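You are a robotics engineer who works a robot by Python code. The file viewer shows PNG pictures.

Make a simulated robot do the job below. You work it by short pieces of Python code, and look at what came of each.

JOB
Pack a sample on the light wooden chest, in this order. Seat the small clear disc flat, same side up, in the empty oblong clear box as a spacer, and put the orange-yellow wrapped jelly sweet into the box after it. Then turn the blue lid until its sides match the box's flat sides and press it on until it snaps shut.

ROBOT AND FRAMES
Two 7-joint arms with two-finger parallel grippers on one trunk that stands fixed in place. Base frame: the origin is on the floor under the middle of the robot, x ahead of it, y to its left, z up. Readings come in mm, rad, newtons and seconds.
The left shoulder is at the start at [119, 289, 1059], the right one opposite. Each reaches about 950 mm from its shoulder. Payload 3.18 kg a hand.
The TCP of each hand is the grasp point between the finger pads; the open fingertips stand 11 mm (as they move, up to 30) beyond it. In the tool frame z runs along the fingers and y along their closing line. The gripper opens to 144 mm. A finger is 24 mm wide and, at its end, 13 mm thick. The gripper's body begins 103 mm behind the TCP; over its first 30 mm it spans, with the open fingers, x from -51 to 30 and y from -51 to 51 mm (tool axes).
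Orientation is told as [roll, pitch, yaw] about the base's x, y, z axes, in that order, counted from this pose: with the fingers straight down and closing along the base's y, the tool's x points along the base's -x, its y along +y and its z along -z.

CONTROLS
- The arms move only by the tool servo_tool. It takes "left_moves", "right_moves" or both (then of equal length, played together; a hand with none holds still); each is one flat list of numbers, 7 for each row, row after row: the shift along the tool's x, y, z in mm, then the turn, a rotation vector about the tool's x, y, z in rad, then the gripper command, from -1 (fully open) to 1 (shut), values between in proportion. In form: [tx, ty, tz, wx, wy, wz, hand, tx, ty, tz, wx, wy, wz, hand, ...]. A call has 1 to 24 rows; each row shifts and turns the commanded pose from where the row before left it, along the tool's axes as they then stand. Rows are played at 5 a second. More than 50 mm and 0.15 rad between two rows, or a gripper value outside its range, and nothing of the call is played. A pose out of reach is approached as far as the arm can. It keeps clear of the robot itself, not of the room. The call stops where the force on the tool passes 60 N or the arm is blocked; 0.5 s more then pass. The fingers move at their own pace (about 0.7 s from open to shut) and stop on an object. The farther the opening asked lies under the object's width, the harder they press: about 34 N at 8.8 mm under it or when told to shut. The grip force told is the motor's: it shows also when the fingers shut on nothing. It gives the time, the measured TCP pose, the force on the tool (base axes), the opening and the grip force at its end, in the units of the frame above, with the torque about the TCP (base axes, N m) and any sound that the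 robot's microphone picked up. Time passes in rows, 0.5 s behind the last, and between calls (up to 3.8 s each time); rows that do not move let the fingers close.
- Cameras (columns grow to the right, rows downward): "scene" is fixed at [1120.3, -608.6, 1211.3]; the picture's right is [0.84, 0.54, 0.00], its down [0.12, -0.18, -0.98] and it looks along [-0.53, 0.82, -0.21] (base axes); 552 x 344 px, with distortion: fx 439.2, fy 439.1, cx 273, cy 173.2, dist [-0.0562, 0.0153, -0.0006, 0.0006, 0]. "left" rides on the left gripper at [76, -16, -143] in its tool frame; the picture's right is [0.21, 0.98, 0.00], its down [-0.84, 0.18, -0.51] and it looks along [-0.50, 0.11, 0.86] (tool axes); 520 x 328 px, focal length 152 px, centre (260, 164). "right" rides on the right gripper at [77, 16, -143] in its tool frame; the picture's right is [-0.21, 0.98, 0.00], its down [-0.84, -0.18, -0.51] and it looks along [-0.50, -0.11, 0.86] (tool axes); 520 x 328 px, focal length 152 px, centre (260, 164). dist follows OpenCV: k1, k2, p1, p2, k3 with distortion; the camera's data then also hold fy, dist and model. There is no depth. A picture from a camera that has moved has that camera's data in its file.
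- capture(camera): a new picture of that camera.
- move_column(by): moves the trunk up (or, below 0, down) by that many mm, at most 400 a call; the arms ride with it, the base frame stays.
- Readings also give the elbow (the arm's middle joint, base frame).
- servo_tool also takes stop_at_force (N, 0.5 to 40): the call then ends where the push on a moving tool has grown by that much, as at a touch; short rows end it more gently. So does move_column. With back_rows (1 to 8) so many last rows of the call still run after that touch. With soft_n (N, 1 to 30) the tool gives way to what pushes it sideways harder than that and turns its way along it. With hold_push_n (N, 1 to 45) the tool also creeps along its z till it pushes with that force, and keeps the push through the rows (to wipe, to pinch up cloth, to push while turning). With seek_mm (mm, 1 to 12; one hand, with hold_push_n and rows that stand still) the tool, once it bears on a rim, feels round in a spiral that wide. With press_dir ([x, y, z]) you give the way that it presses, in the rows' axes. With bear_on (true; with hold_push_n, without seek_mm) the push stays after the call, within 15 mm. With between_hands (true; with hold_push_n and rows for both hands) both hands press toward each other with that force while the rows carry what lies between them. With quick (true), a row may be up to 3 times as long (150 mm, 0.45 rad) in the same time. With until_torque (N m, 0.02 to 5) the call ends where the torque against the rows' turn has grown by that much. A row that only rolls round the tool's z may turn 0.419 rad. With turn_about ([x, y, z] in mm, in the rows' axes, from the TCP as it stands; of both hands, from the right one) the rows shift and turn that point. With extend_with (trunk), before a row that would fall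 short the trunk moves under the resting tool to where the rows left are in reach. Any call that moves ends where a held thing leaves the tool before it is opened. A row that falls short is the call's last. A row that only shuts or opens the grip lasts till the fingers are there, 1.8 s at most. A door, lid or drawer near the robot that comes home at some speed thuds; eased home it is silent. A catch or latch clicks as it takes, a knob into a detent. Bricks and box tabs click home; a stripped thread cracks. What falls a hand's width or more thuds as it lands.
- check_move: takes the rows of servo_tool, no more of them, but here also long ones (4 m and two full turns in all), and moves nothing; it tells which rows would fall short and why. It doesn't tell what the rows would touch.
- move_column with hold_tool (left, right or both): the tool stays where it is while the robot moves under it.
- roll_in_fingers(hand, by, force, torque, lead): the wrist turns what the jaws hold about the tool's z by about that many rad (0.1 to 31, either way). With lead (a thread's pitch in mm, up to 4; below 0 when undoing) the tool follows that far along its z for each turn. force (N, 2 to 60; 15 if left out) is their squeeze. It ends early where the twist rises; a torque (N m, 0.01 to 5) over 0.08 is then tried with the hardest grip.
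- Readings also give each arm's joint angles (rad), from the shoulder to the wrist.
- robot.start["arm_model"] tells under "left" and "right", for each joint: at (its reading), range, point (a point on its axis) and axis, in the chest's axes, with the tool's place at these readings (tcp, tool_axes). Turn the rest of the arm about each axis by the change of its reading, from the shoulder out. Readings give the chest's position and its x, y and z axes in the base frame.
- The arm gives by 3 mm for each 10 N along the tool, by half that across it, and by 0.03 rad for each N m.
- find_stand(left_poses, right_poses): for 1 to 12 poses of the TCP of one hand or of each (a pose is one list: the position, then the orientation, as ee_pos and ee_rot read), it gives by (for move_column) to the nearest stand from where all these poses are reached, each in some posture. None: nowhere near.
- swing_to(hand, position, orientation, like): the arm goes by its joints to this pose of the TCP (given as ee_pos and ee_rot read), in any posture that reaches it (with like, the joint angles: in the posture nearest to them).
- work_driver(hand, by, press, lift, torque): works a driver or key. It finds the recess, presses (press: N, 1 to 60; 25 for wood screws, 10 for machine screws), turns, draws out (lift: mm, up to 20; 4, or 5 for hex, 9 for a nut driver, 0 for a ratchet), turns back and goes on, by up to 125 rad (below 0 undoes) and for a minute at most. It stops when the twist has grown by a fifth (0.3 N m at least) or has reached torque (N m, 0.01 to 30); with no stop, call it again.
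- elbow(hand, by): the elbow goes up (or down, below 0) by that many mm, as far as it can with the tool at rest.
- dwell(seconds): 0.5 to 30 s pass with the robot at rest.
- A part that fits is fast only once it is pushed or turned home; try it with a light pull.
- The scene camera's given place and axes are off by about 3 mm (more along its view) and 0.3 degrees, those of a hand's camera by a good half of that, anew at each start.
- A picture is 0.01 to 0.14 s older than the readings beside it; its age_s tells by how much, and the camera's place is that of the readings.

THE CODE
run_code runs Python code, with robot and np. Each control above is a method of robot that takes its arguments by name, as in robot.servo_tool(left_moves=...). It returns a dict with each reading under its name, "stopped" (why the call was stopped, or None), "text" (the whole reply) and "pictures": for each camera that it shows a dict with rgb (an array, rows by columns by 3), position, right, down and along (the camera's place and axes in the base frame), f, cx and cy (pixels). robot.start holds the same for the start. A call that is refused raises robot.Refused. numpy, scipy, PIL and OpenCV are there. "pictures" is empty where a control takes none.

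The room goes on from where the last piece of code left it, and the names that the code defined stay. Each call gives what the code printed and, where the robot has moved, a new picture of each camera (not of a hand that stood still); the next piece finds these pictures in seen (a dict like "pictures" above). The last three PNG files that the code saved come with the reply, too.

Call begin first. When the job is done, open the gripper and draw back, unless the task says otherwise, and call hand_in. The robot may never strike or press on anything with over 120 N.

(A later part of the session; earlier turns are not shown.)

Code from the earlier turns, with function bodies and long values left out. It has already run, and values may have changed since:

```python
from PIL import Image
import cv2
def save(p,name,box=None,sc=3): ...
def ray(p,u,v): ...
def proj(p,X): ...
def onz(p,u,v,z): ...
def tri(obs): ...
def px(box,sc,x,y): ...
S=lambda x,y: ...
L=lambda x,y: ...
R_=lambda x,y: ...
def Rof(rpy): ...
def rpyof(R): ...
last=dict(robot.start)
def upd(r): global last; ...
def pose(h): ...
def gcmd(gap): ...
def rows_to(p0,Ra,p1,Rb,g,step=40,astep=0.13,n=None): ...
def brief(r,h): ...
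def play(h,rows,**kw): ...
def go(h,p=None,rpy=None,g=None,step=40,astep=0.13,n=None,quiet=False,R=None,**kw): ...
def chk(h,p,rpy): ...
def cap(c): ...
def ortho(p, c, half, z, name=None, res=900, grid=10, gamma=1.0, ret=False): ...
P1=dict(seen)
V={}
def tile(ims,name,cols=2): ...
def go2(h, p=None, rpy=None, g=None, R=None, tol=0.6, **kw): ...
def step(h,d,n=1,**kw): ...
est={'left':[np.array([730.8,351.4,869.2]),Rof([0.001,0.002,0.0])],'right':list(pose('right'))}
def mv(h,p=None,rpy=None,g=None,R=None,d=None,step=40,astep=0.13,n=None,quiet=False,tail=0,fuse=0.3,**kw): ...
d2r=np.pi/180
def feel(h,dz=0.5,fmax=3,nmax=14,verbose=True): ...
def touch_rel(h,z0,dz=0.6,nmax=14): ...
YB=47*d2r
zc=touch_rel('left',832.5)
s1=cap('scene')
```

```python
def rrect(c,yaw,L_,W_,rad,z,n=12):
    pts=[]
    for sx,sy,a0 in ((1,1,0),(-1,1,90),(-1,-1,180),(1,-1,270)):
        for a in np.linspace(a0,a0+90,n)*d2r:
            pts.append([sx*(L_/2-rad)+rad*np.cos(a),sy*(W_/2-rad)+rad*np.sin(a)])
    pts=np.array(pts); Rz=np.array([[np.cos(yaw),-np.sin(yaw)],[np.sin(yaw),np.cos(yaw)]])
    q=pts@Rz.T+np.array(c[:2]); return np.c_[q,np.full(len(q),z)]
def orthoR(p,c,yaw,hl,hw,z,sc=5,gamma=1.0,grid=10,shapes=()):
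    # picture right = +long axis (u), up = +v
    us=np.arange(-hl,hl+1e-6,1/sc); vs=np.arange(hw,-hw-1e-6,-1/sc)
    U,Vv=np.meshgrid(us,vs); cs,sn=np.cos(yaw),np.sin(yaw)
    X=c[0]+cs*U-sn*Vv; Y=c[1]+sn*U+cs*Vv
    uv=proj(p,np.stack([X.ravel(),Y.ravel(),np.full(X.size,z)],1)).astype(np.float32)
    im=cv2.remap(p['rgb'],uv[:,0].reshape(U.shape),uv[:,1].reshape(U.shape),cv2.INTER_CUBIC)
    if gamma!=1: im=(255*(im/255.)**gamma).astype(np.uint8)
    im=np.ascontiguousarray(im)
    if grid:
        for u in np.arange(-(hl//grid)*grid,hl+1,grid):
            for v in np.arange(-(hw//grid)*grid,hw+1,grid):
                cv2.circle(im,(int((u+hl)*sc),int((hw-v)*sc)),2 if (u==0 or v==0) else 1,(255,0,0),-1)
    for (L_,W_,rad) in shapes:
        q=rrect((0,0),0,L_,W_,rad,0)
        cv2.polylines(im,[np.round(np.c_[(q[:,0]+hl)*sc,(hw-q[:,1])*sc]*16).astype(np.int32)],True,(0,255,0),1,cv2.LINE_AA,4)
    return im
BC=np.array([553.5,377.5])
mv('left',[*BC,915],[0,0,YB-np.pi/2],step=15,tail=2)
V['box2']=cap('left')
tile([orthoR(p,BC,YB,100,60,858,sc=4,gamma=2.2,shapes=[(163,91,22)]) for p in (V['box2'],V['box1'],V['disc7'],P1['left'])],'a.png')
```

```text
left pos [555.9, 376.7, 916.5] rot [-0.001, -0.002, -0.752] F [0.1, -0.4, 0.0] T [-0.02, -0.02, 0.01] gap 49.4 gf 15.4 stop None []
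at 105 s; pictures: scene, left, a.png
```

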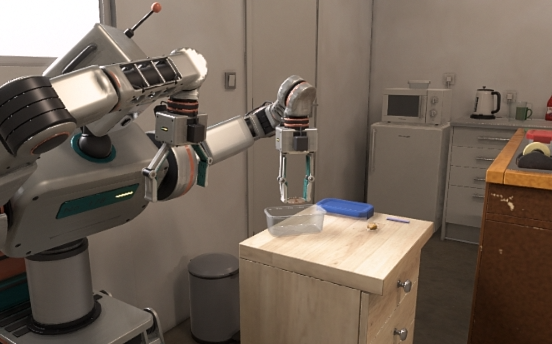

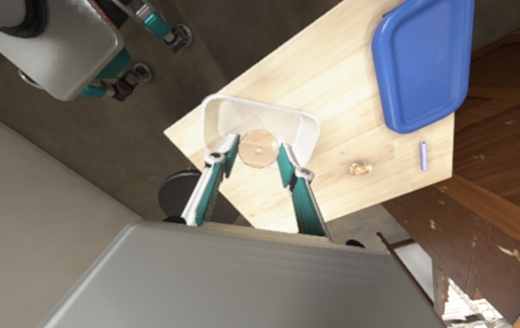

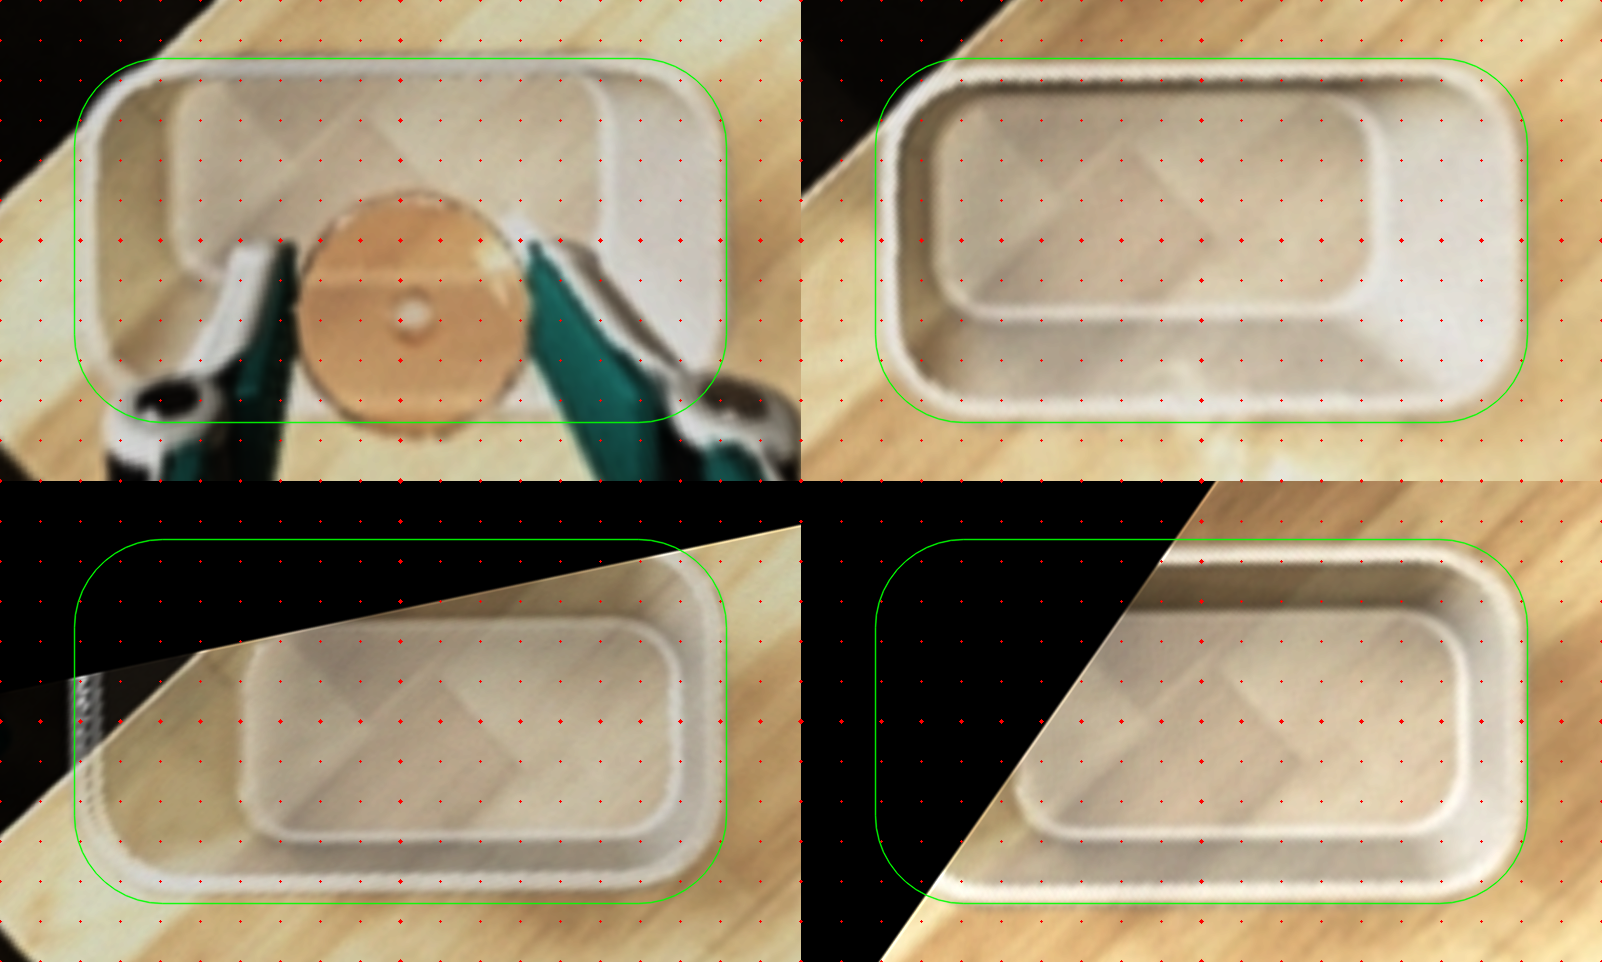

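```python
mv('left',[*BC,885],step=10,tail=1)
r=mv('left',[*BC,842],step=4,tail=1,stop_at_force=5)
if not r['stopped']:
    zc=touch_rel('left',837,dz=0.6,nmax=16)
V['in1']=cap('left')
save(V['in1'],'a.png',(160,60,360,210),5)
save(cap('scene'),'c.png',(250,180,340,250),10)
```

```text
left pos [554.6, 376.0, 884.8] rot [-0.001, -0.002, -0.752] F [-0.2, 0.1, 0.3] T [0.02, 0.02, 0.03] gap 49.4 gf 15.9 stop None []
left pos [551.3, 378.3, 842.4] rot [-0.001, -0.002, -0.752] F [0.5, 0.2, -0.7] T [-0.01, -0.05, -0.01] gap 49.4 gf 15.6 stop None []
gap 49.4 cmd z 832.80 read [553.2, 378.8, 833.5] [0.1, 1.1, 2.1] contact at 833.27
at 115 s; pictures: scene, left, a.png, c.png
```

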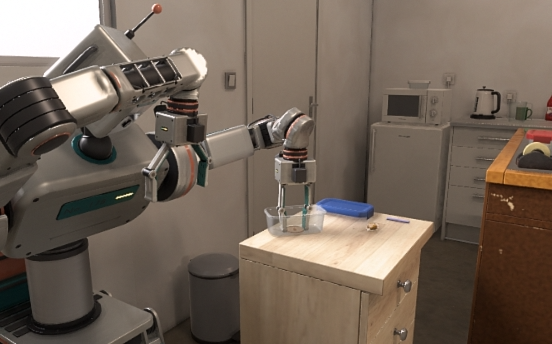

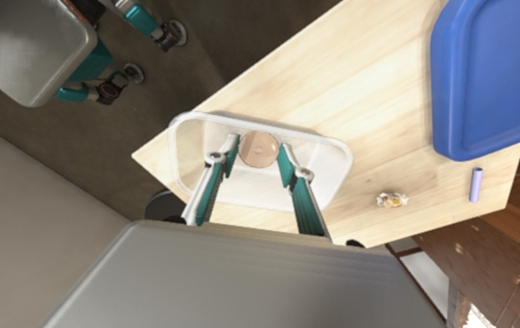

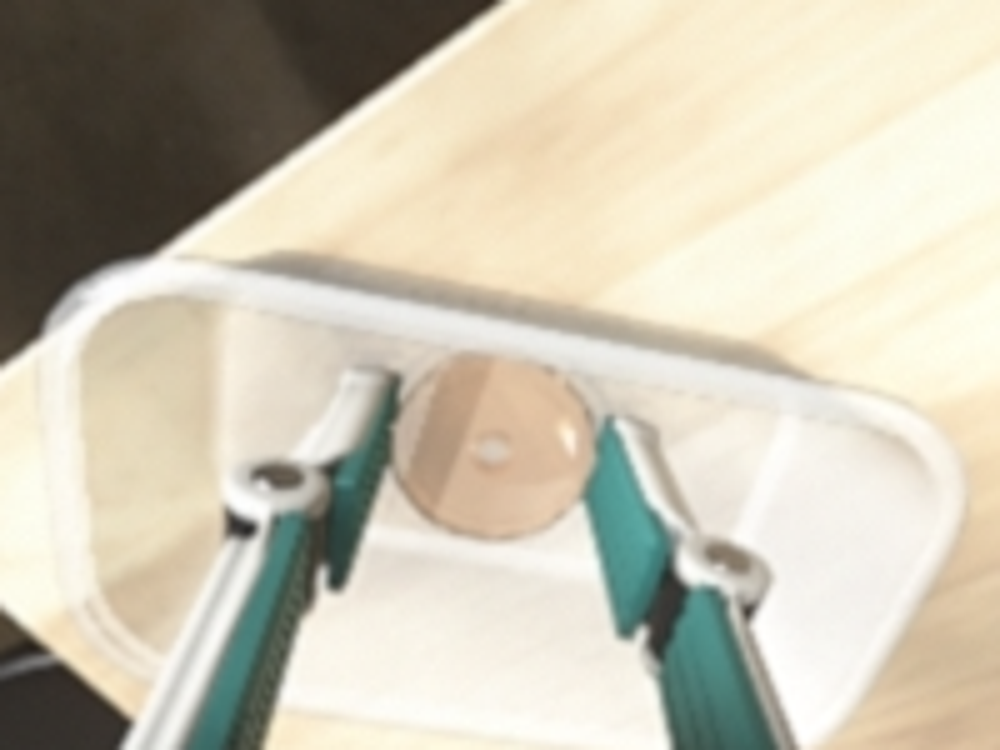

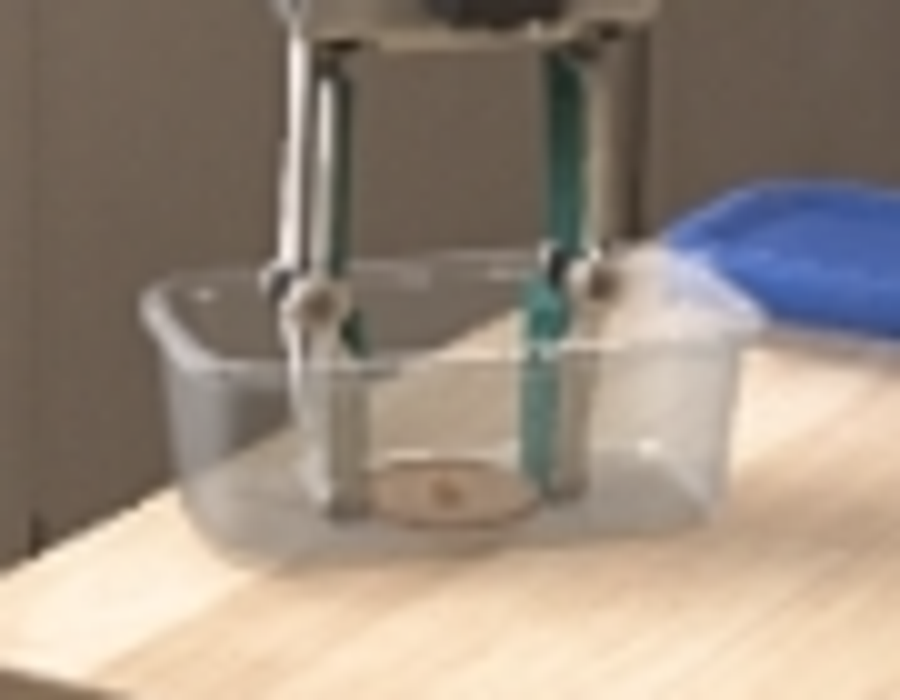

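```python
r=upd(robot.dwell(seconds=1)); brief(r,'left')
if r['left_contact_force'][2]>1.0:
    mv('left',d=[0,0,0.6],fuse=0,tail=1)
    mv('left',g=gcmd(49),tail=2,fuse=0)
    mv('left',g=gcmd(54),tail=2,fuse=0)
    mv('left',g=gcmd(59),tail=2,fuse=0)
    mv('left',d=[0,0,12],step=3)
    mv('left',[*BC,915],step=12,tail=2)
    V['in2']=cap('left')
    Image.fromarray(orthoR(V['in2'],BC,YB,100,60,806,sc=5,gamma=2.2)).save('a.png')
    save(cap('scene'),'c.png',(250,180,340,250),10)
```

```text
left pos [553.2, 378.7, 833.5] rot [-0.001, 0.0, -0.752] F [0.1, 1.3, 2.6] T [0.01, 0.07, 0.01] gap 49.4 gf 15.9 stop None []
left pos [553.2, 378.7, 833.5] rot [-0.001, 0.0, -0.752] F [0.1, -0.4, 0.0] T [0.03, 0.03, -0.02] gap 49.4 gf 15.4 stop None []
left pos [553.1, 378.7, 833.7] rot [0.0, -0.001, -0.746] F [0.2, -0.5, -0.5] T [0.03, -0.02, -0.03] gap 49.4 gf 1.6 stop None []
left pos [553.1, 378.7, 833.8] rot [0.0, -0.001, -0.746] F [0.0, -0.1, 0.1] T [-0.06, -0.02, 0.01] gap 54.5 gf 0.1 stop None []
left pos [553.1, 378.7, 833.9] rot [0.0, -0.001, -0.746] F [-0.2, 0.0, -0.5] T [0.04, -0.01, 0.01] gap 59.2 gf 0.6 stop None []
left pos [552.5, 377.2, 845.1] rot [0.002, -0.001, -0.746] F [-0.7, 0.1, -0.3] T [0.01, -0.04, 0.04] gap 59.2 gf 0.1 stop None []
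left pos [552.7, 379.7, 914.4] rot [0.0, -0.001, -0.746] F [-0.5, -0.6, 0.3] T [0.01, -0.01, 0.01] gap 59.2 gf 0.0 stop None []
at 122 s; pictures: scene, left, a.png, c.png
```

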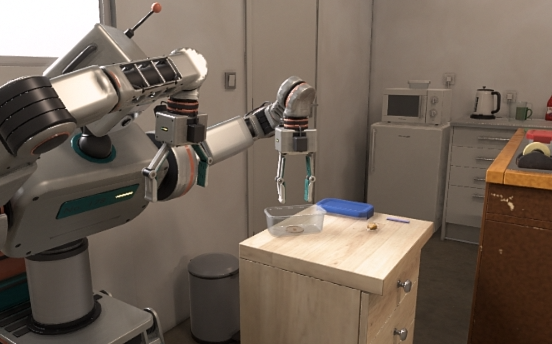

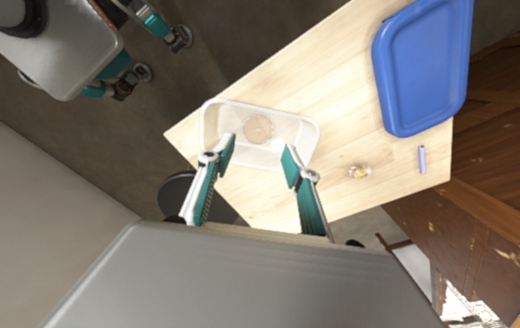

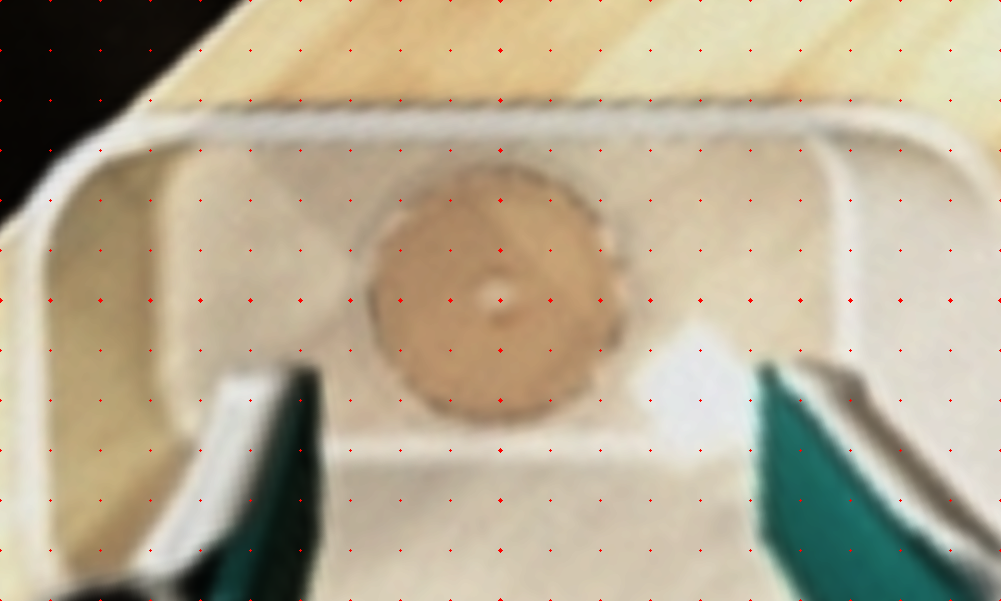

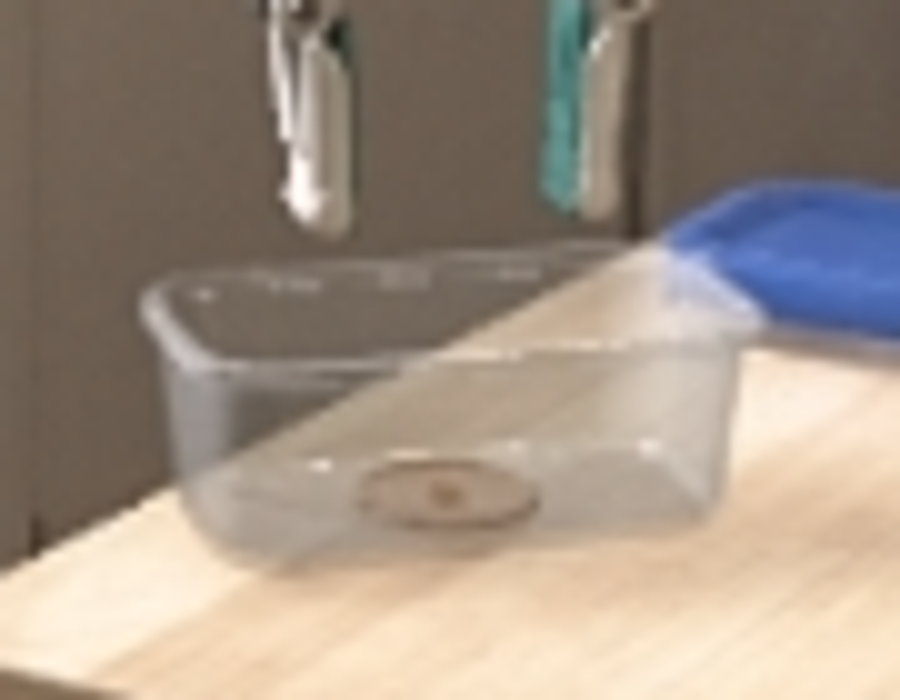

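```python
YS=62.7*d2r
mv('left',[727.5,504,915],[0,0,YS],g=gcmd(50),step=20,astep=0.12,tail=1)
mv('left',[727.5,504,865],[0,0,YS],step=10,tail=2)
V['sw2']=cap('left')
tile([ortho(p,(727,503),40,810,grid=10,gamma=1.8,res=600,ret=True) for p in (V['sw2'],V['sw1'],V['disc5'],V['in1'])],'a.png')
save(cap('scene'),'c.png',(330,180,420,250),10)
```

```text
left pos [725.4, 504.8, 915.3] rot [0.001, -0.001, 1.095] F [0.7, 0.9, 0.1] T [0.0, -0.04, 0.0] gap 50.6 gf 0.0 stop None []
left pos [728.7, 505.5, 866.7] rot [0.001, 0.0, 1.093] F [-0.5, -0.3, -0.1] T [0.01, 0.0, -0.03] gap 50.6 gf 0.0 stop None []
at 128 s; pictures: scene, left, a.png, c.png
```

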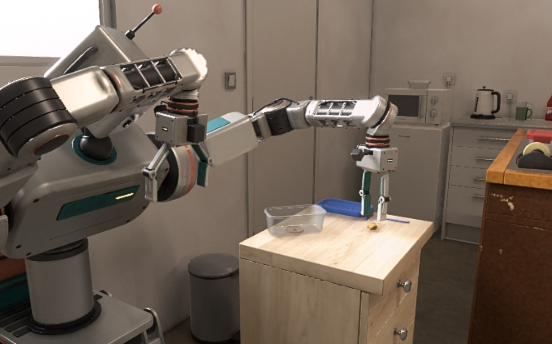

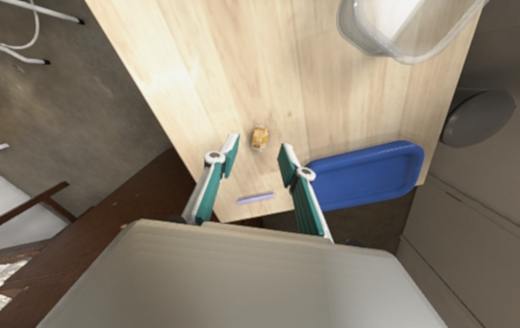

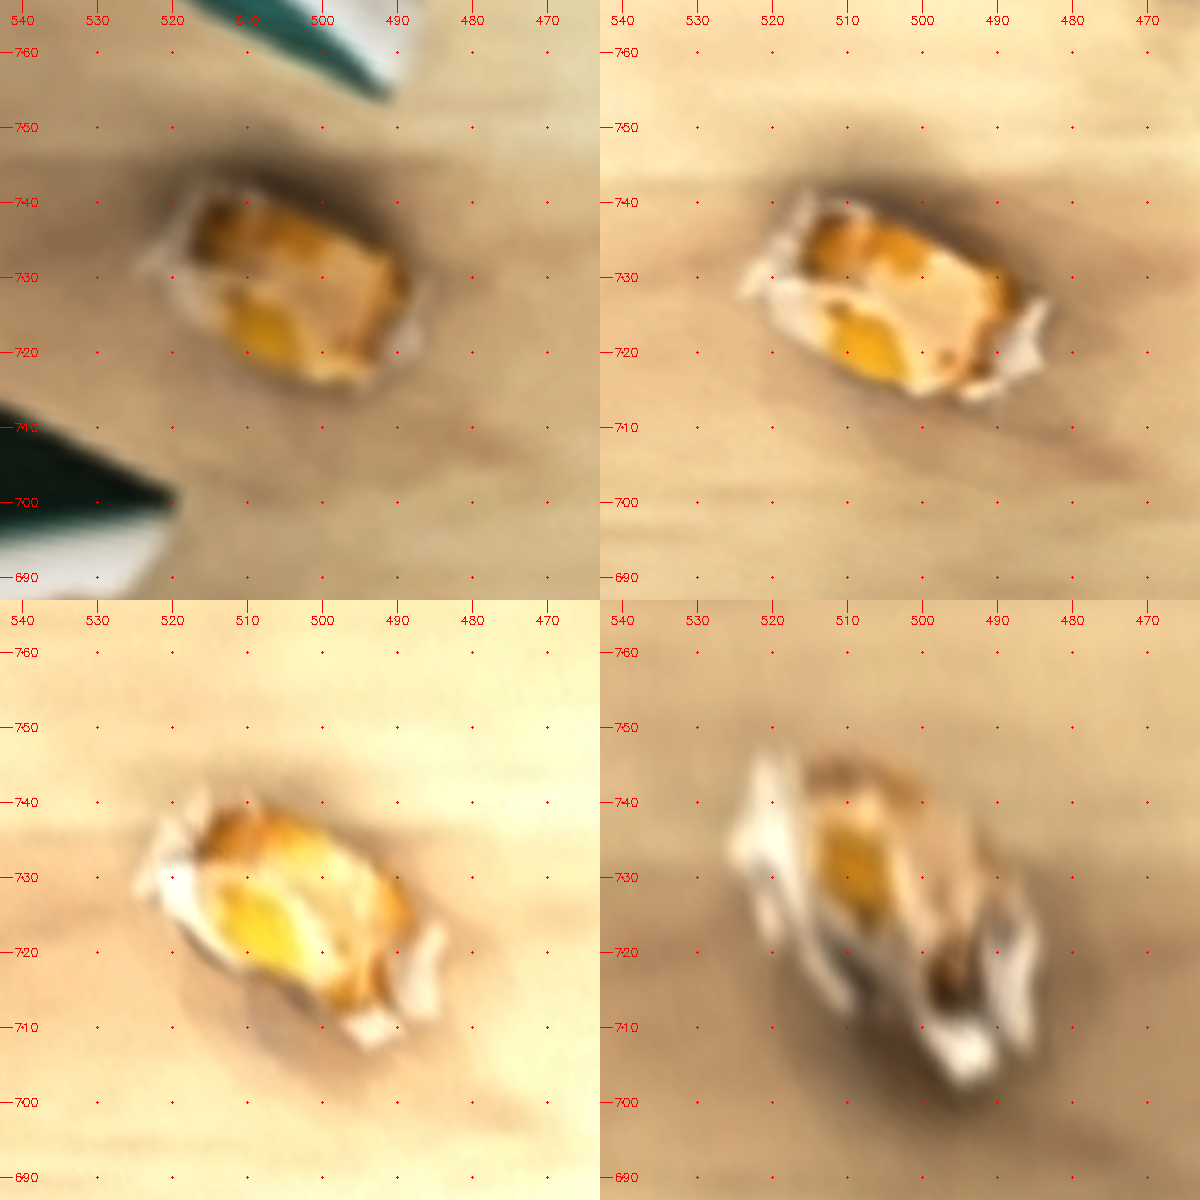

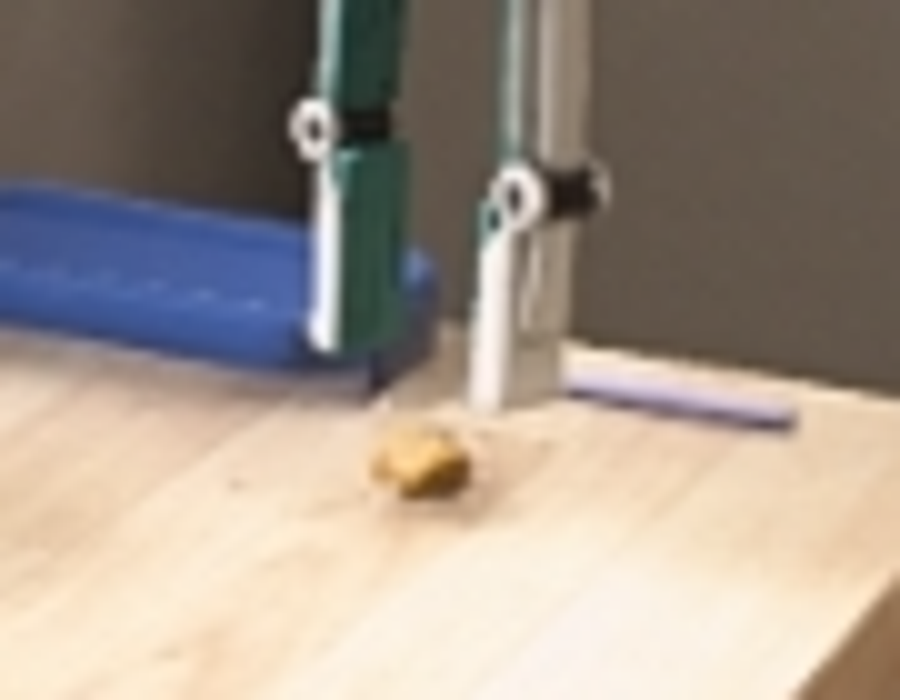

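```python
mv('left',[728,504,845],[0,0,YS],g=gcmd(42),step=6,tail=1)
r=mv('left',[728,504,832.7],[0,0,YS],step=3,tail=1,stop_at_force=5)
V['sw3']=cap('left')
for gp in (30,25,21,17.5):
    r=mv('left',g=gcmd(gp),tail=3,fuse=0)
    if r['left_grasp_force']>8: break
V['sw4']=cap('left')
tile([np.array(Image.fromarray(p['rgb']).crop((210,105,310,185)).resize((700,560),Image.BICUBIC)) for p in (V['sw3'],V['sw4'])],'a.png',cols=2)
```

```text
left pos [729.2, 504.1, 845.2] rot [0.0, -0.002, 1.093] F [0.1, 0.1, -0.2] T [0.01, -0.03, -0.03] gap 42.7 gf 0.0 stop None []
left pos [727.5, 503.7, 833.3] rot [0.001, -0.002, 1.093] F [-0.7, 0.5, -0.3] T [0.02, -0.01, -0.02] gap 42.7 gf 0.0 stop None []
left pos [727.5, 503.7, 833.3] rot [0.001, -0.002, 1.093] F [-0.1, 0.4, -0.1] T [0.0, 0.0, 0.0] gap 30.2 gf 0.1 stop None []
left pos [727.5, 503.7, 833.3] rot [0.001, -0.002, 1.093] F [0.1, -1.1, 0.5] T [0.02, -0.01, 0.0] gap 25.3 gf 0.1 stop None []
left pos [727.5, 503.7, 833.3] rot [0.001, -0.002, 1.093] F [-0.5, 0.6, 0.2] T [-0.03, -0.02, -0.01] gap 21.3 gf 0.0 stop None []
left pos [727.4, 503.7, 833.4] rot [0.001, -0.002, 1.093] F [-0.2, 0.7, 0.3] T [0.01, 0.03, -0.01] gap 18.0 gf 2.1 stop None []
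at 135 s; pictures: scene, left, a.png
```

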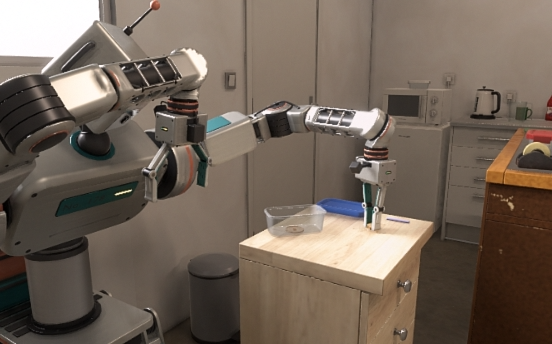

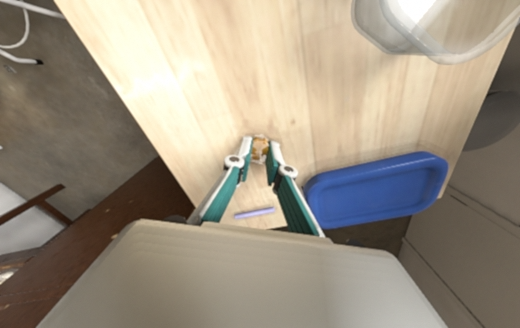

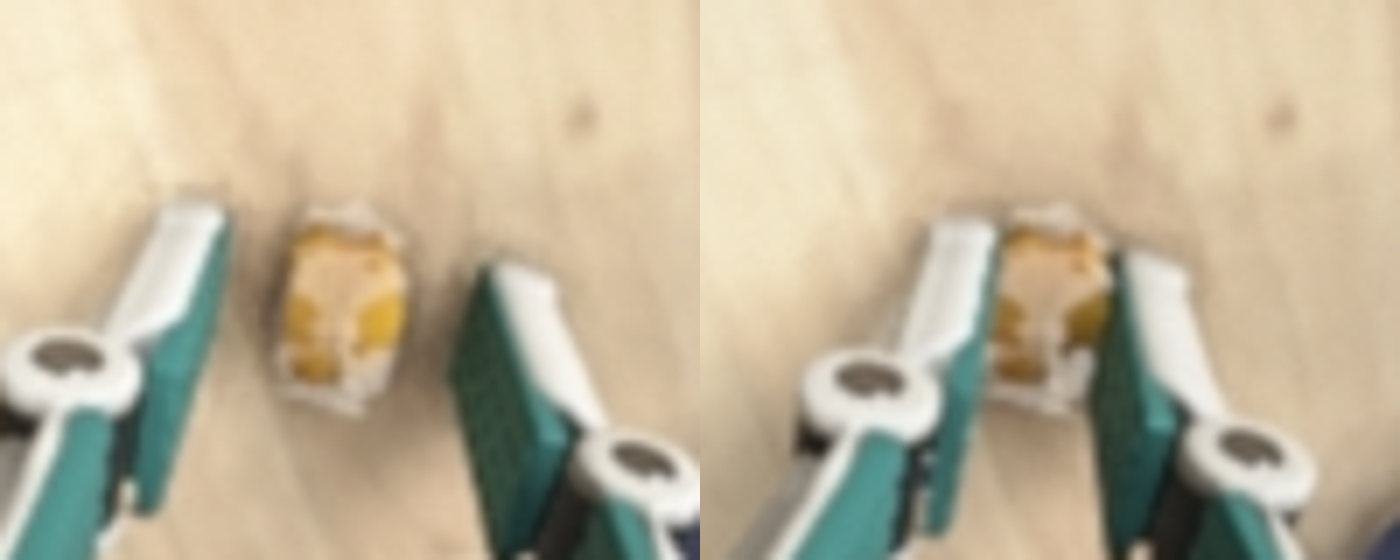

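```python
r=mv('left',g=gcmd(14.3),tail=3,fuse=0)
mv('left',d=[0,0,10],step=2.5,tail=1)
mv('left',[728,504,915],step=12,tail=1)
V['sw5']=cap('left')
save(V['sw5'],'a.png',(210,105,310,185),7)
save(cap('scene'),'c.png',(330,165,420,235),10)
```

```text
left pos [727.4, 503.7, 833.4] rot [0.001, -0.002, 1.093] F [0.8, -0.4, -0.3] T [0.02, 0.01, -0.01] gap 18.0 gf 11.5 stop None []
left pos [727.4, 504.5, 841.9] rot [0.0, -0.002, 1.093] F [-0.4, -0.3, -0.1] T [0.01, 0.01, -0.02] gap 18.0 gf 11.6 stop None []
left pos [728.2, 502.9, 912.7] rot [0.001, 0.0, 1.093] F [-0.2, -0.1, -0.5] T [0.0, 0.02, 0.01] gap 18.0 gf 11.8 stop None []
at 140 s; pictures: scene, left, a.png, c.png
```

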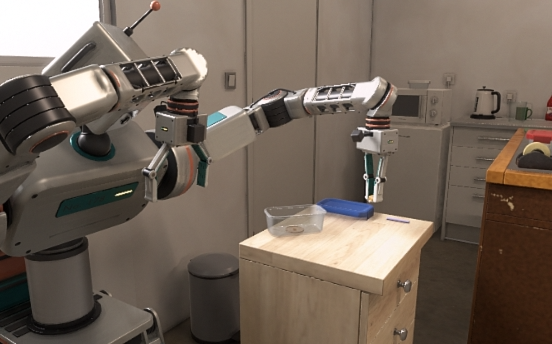

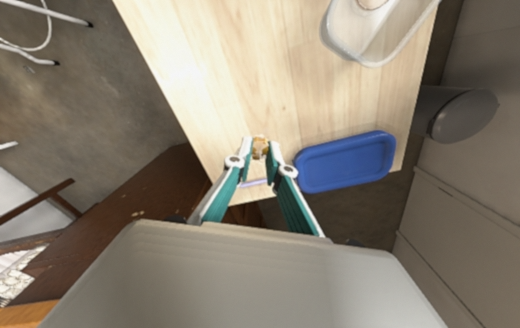

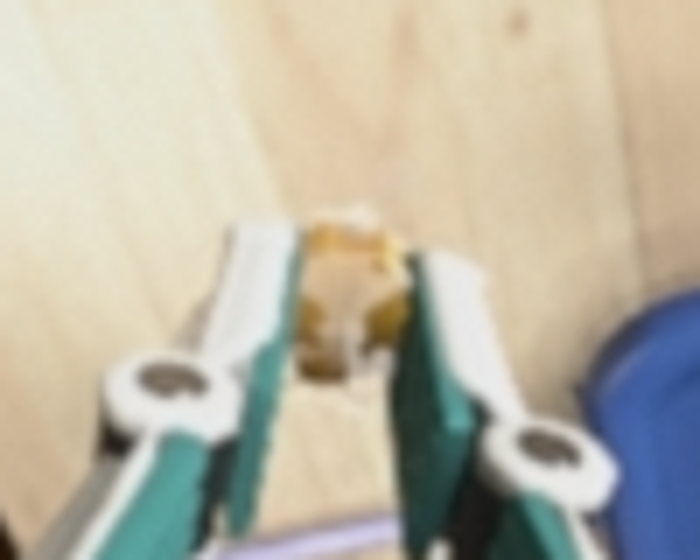

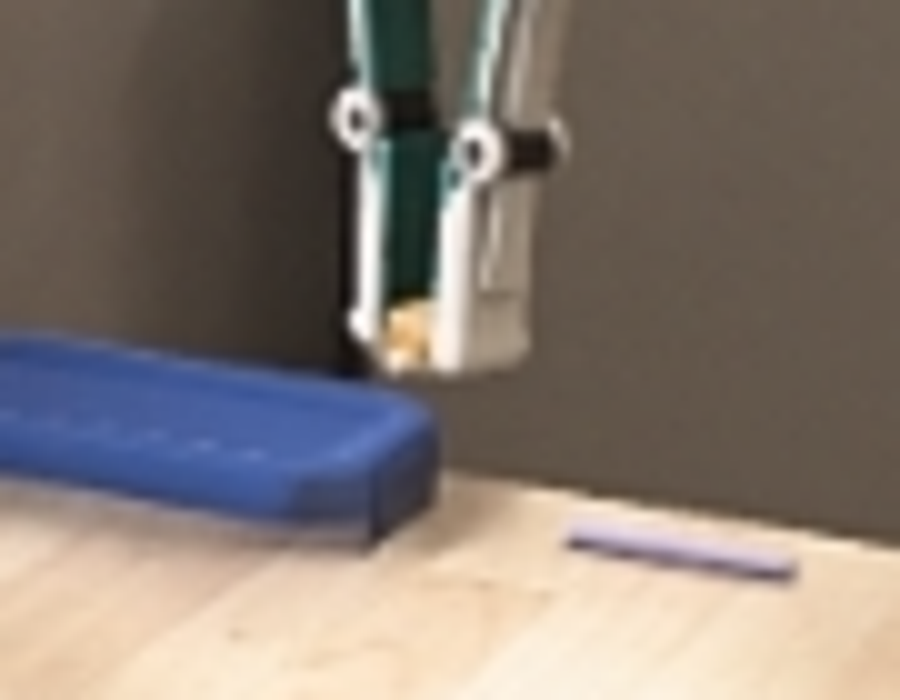

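```python
DC=np.array([552.8,377.8])
mv('left',[*DC,915],[0,0,YB-np.pi/2],step=15,astep=0.12,tail=1)
mv('left',[*DC,885],[0,0,YB-np.pi/2],step=10,tail=1)
V['in3']=cap('left')
r=mv('left',[*DC,849],step=4,tail=1,stop_at_force=5)
if not r['stopped']:
    zc=touch_rel('left',845,dz=0.6,nmax=18)
r=upd(robot.dwell(seconds=1)); brief(r,'left')
V['in4']=cap('left')
save(V['in4'],'a.png',(190,90,330,200),6)
save(cap('scene'),'c.png',(250,180,340,250),10)
```

```text
left pos [551.7, 379.0, 915.6] rot [-0.003, 0.001, -0.746] F [-0.4, -0.8, -0.3] T [-0.03, 0.01, 0.03] gap 18.0 gf 11.8 stop None []
left pos [554.7, 379.3, 885.4] rot [-0.003, 0.001, -0.746] F [0.2, 0.9, 0.4] T [0.0, -0.03, 0.0] gap 18.0 gf 11.7 stop None []
left pos [554.1, 376.7, 849.0] rot [-0.003, 0.001, -0.746] F [-0.2, 1.2, 0.1] T [-0.01, 0.02, -0.03] gap 18.0 gf 12.0 stop None []
gap 18.0 cmd z 842.00 read [552.7, 374.8, 843.2] [0.5, -0.3, 2.3] contact at 842.51
left pos [552.8, 374.8, 843.2] rot [-0.004, 0.004, -0.743] F [0.4, 0.0, 2.1] T [0.02, -0.01, 0.02] gap 18.0 gf 11.8 stop None []
at 153 s; pictures: scene, left, a.png, c.png
```

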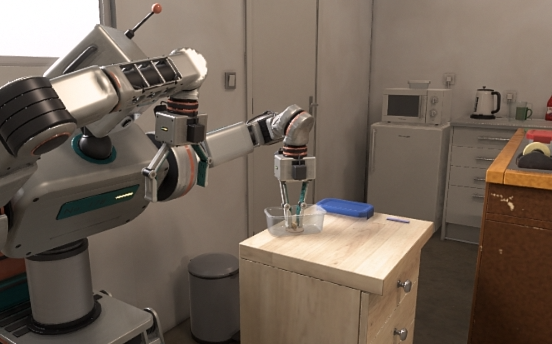

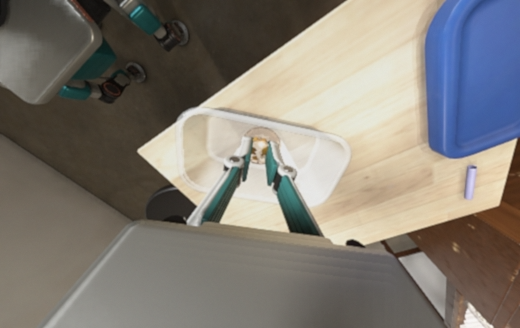

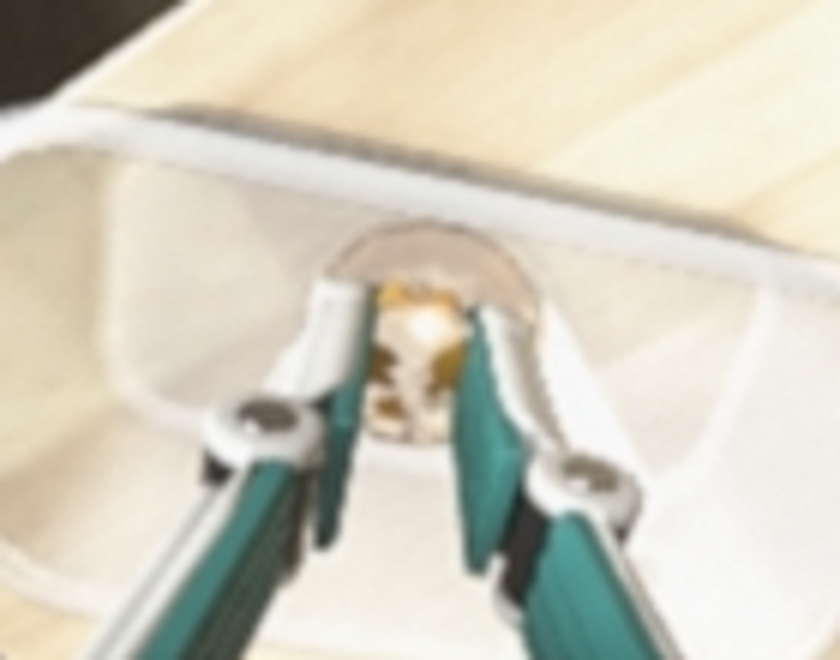

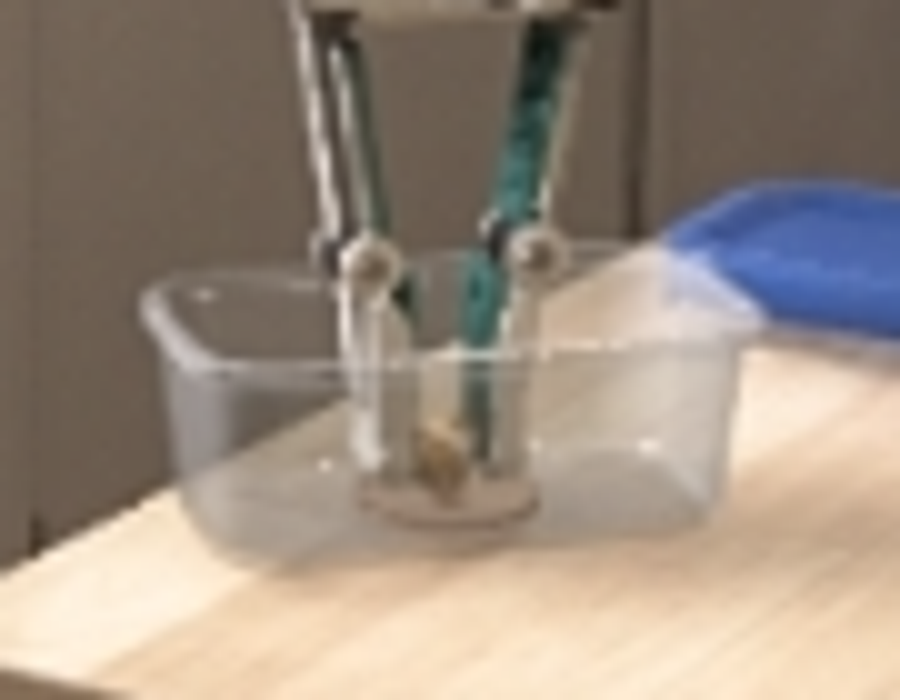

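```python
mv('left',d=[0,0,0.5],fuse=0,tail=1)
for gp in (18,22,27,36): mv('left',g=gcmd(gp),tail=2,fuse=0,quiet=True)
V['in5']=cap('left')
mv('left',d=[0,0,20],step=4)
mv('left',[*DC,915],step=12,tail=2)
mv('left',g=gcmd(110),tail=3)
V['in6']=cap('left')
tile([orthoR(p,BC,YB,100,60,810,sc=5,gamma=2.2) for p in (V['in5'],V['in6'])],'a.png',cols=1)
save(cap('scene'),'c.png',(250,180,340,250),10)
```

```text
left pos [553.2, 375.1, 843.2] rot [-0.004, 0.0, -0.743] F [-1.7, -0.1, 3.7] T [-0.02, 0.0, 0.03] gap 18.0 gf 11.8 stop None []
left pos [553.0, 374.9, 862.3] rot [0.006, -0.003, -0.743] F [-0.5, -0.2, -0.2] T [-0.01, -0.02, 0.01] gap 36.7 gf 0.2 stop None []
left pos [552.8, 379.2, 914.7] rot [0.006, -0.001, -0.743] F [-0.1, -0.3, -0.5] T [0.0, -0.03, -0.02] gap 36.7 gf 0.1 stop None []
left pos [552.6, 378.5, 913.7] rot [0.004, -0.001, -0.743] F [0.3, 0.2, -0.7] T [0.0, 0.01, -0.02] gap 109.8 gf 0.0 stop None []
at 162 s; pictures: scene, left, a.png, c.png
```

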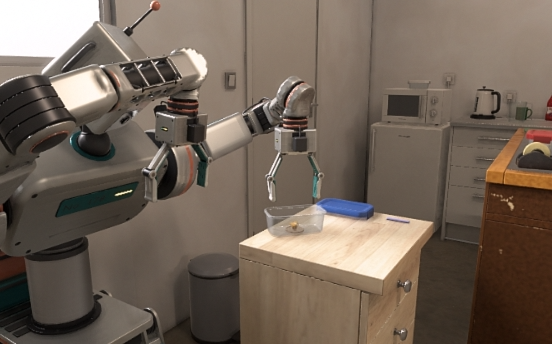

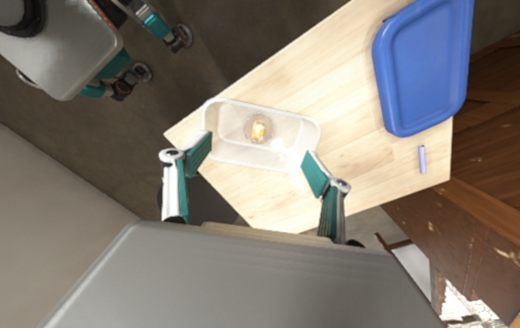

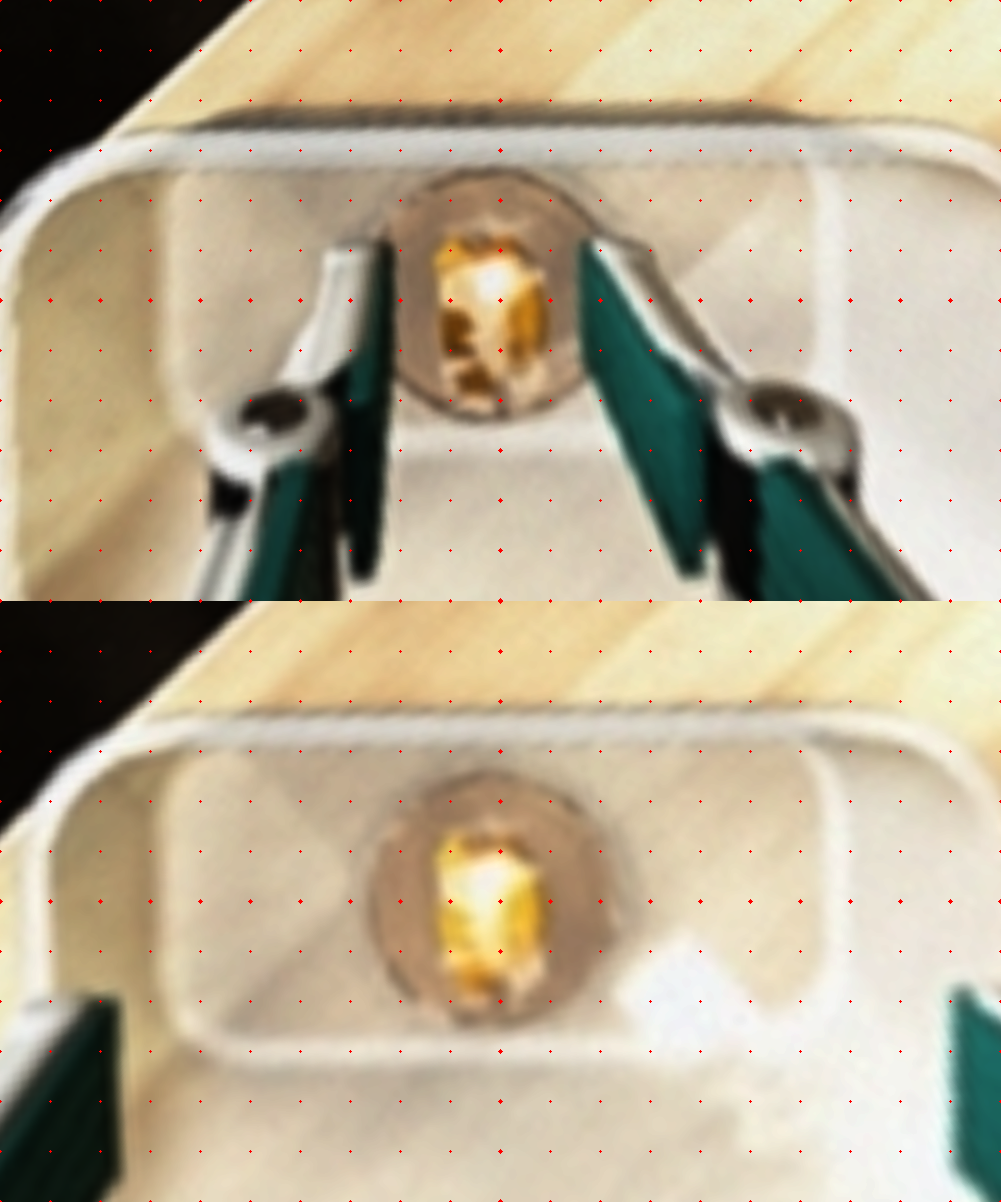

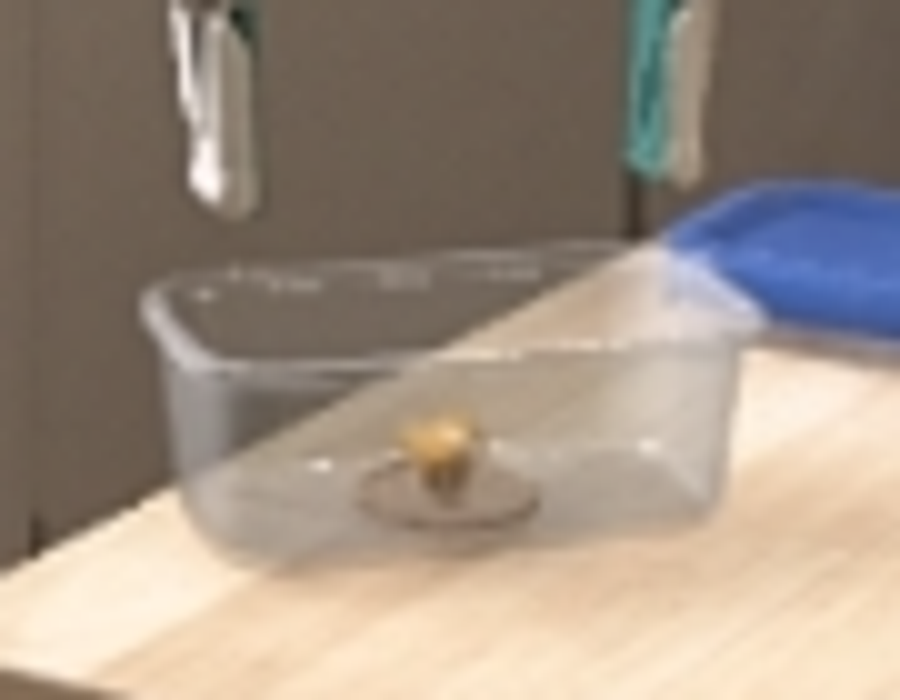

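```python
uB=np.array([np.cos(YB),np.sin(YB)]); vB=np.array([-np.sin(YB),np.cos(YB)])
BV=[]
def shot(lst,p,yaw,**kw):
    r=mv('left',p,[0,0,yaw],step=20,astep=0.13,tail=2,quiet=True)
    if r['stopped'] or 'out of reach' in r['text']: print(r['text'])
    q=cap('left'); q['meas']=pose('left'); q['est']=[x.copy() for x in est['left']]; lst.append(q)
mv('left',g=-1,tail=2)
chk('left',[*(BC-20*uB),905],[0,0,YB-np.pi])
for du,dv,z in ((-20,-14,905),(-28,-10,895),(-10,-18,890)):
    shot(BV,[*(BC+du*uB+dv*vB),z],YB-np.pi)
for du,dv,z in ((14,-20,905),(10,-40,895),(18,-55,890)):
    shot(BV,[*(BC+du*uB+dv*vB),z],YB-np.pi/2)
for du,dv,z in ((20,14,905),(28,10,895),(10,18,890),(0,0,890)):
    shot(BV,[*(BC+du*uB+dv*vB),z],YB)
print(last['left_joint angles'])
tile([orthoR(p,BC,YB,95,58,857,sc=3,gamma=2.2,shapes=[(163,91,22)]) for p in BV],'a.png',cols=3)
```

```text
left pos [552.6, 378.6, 913.8] rot [0.004, -0.001, -0.743] F [-0.1, 0.0, 0.2] T [0.02, -0.06, 0.01] gap 143.9 gf 0.2 stop None []
every row is in reach
[0.126, 2.093, 0.803, 2.019, 2.662, -1.885, 2.196]
at 180 s; pictures: scene, left, a.png
```

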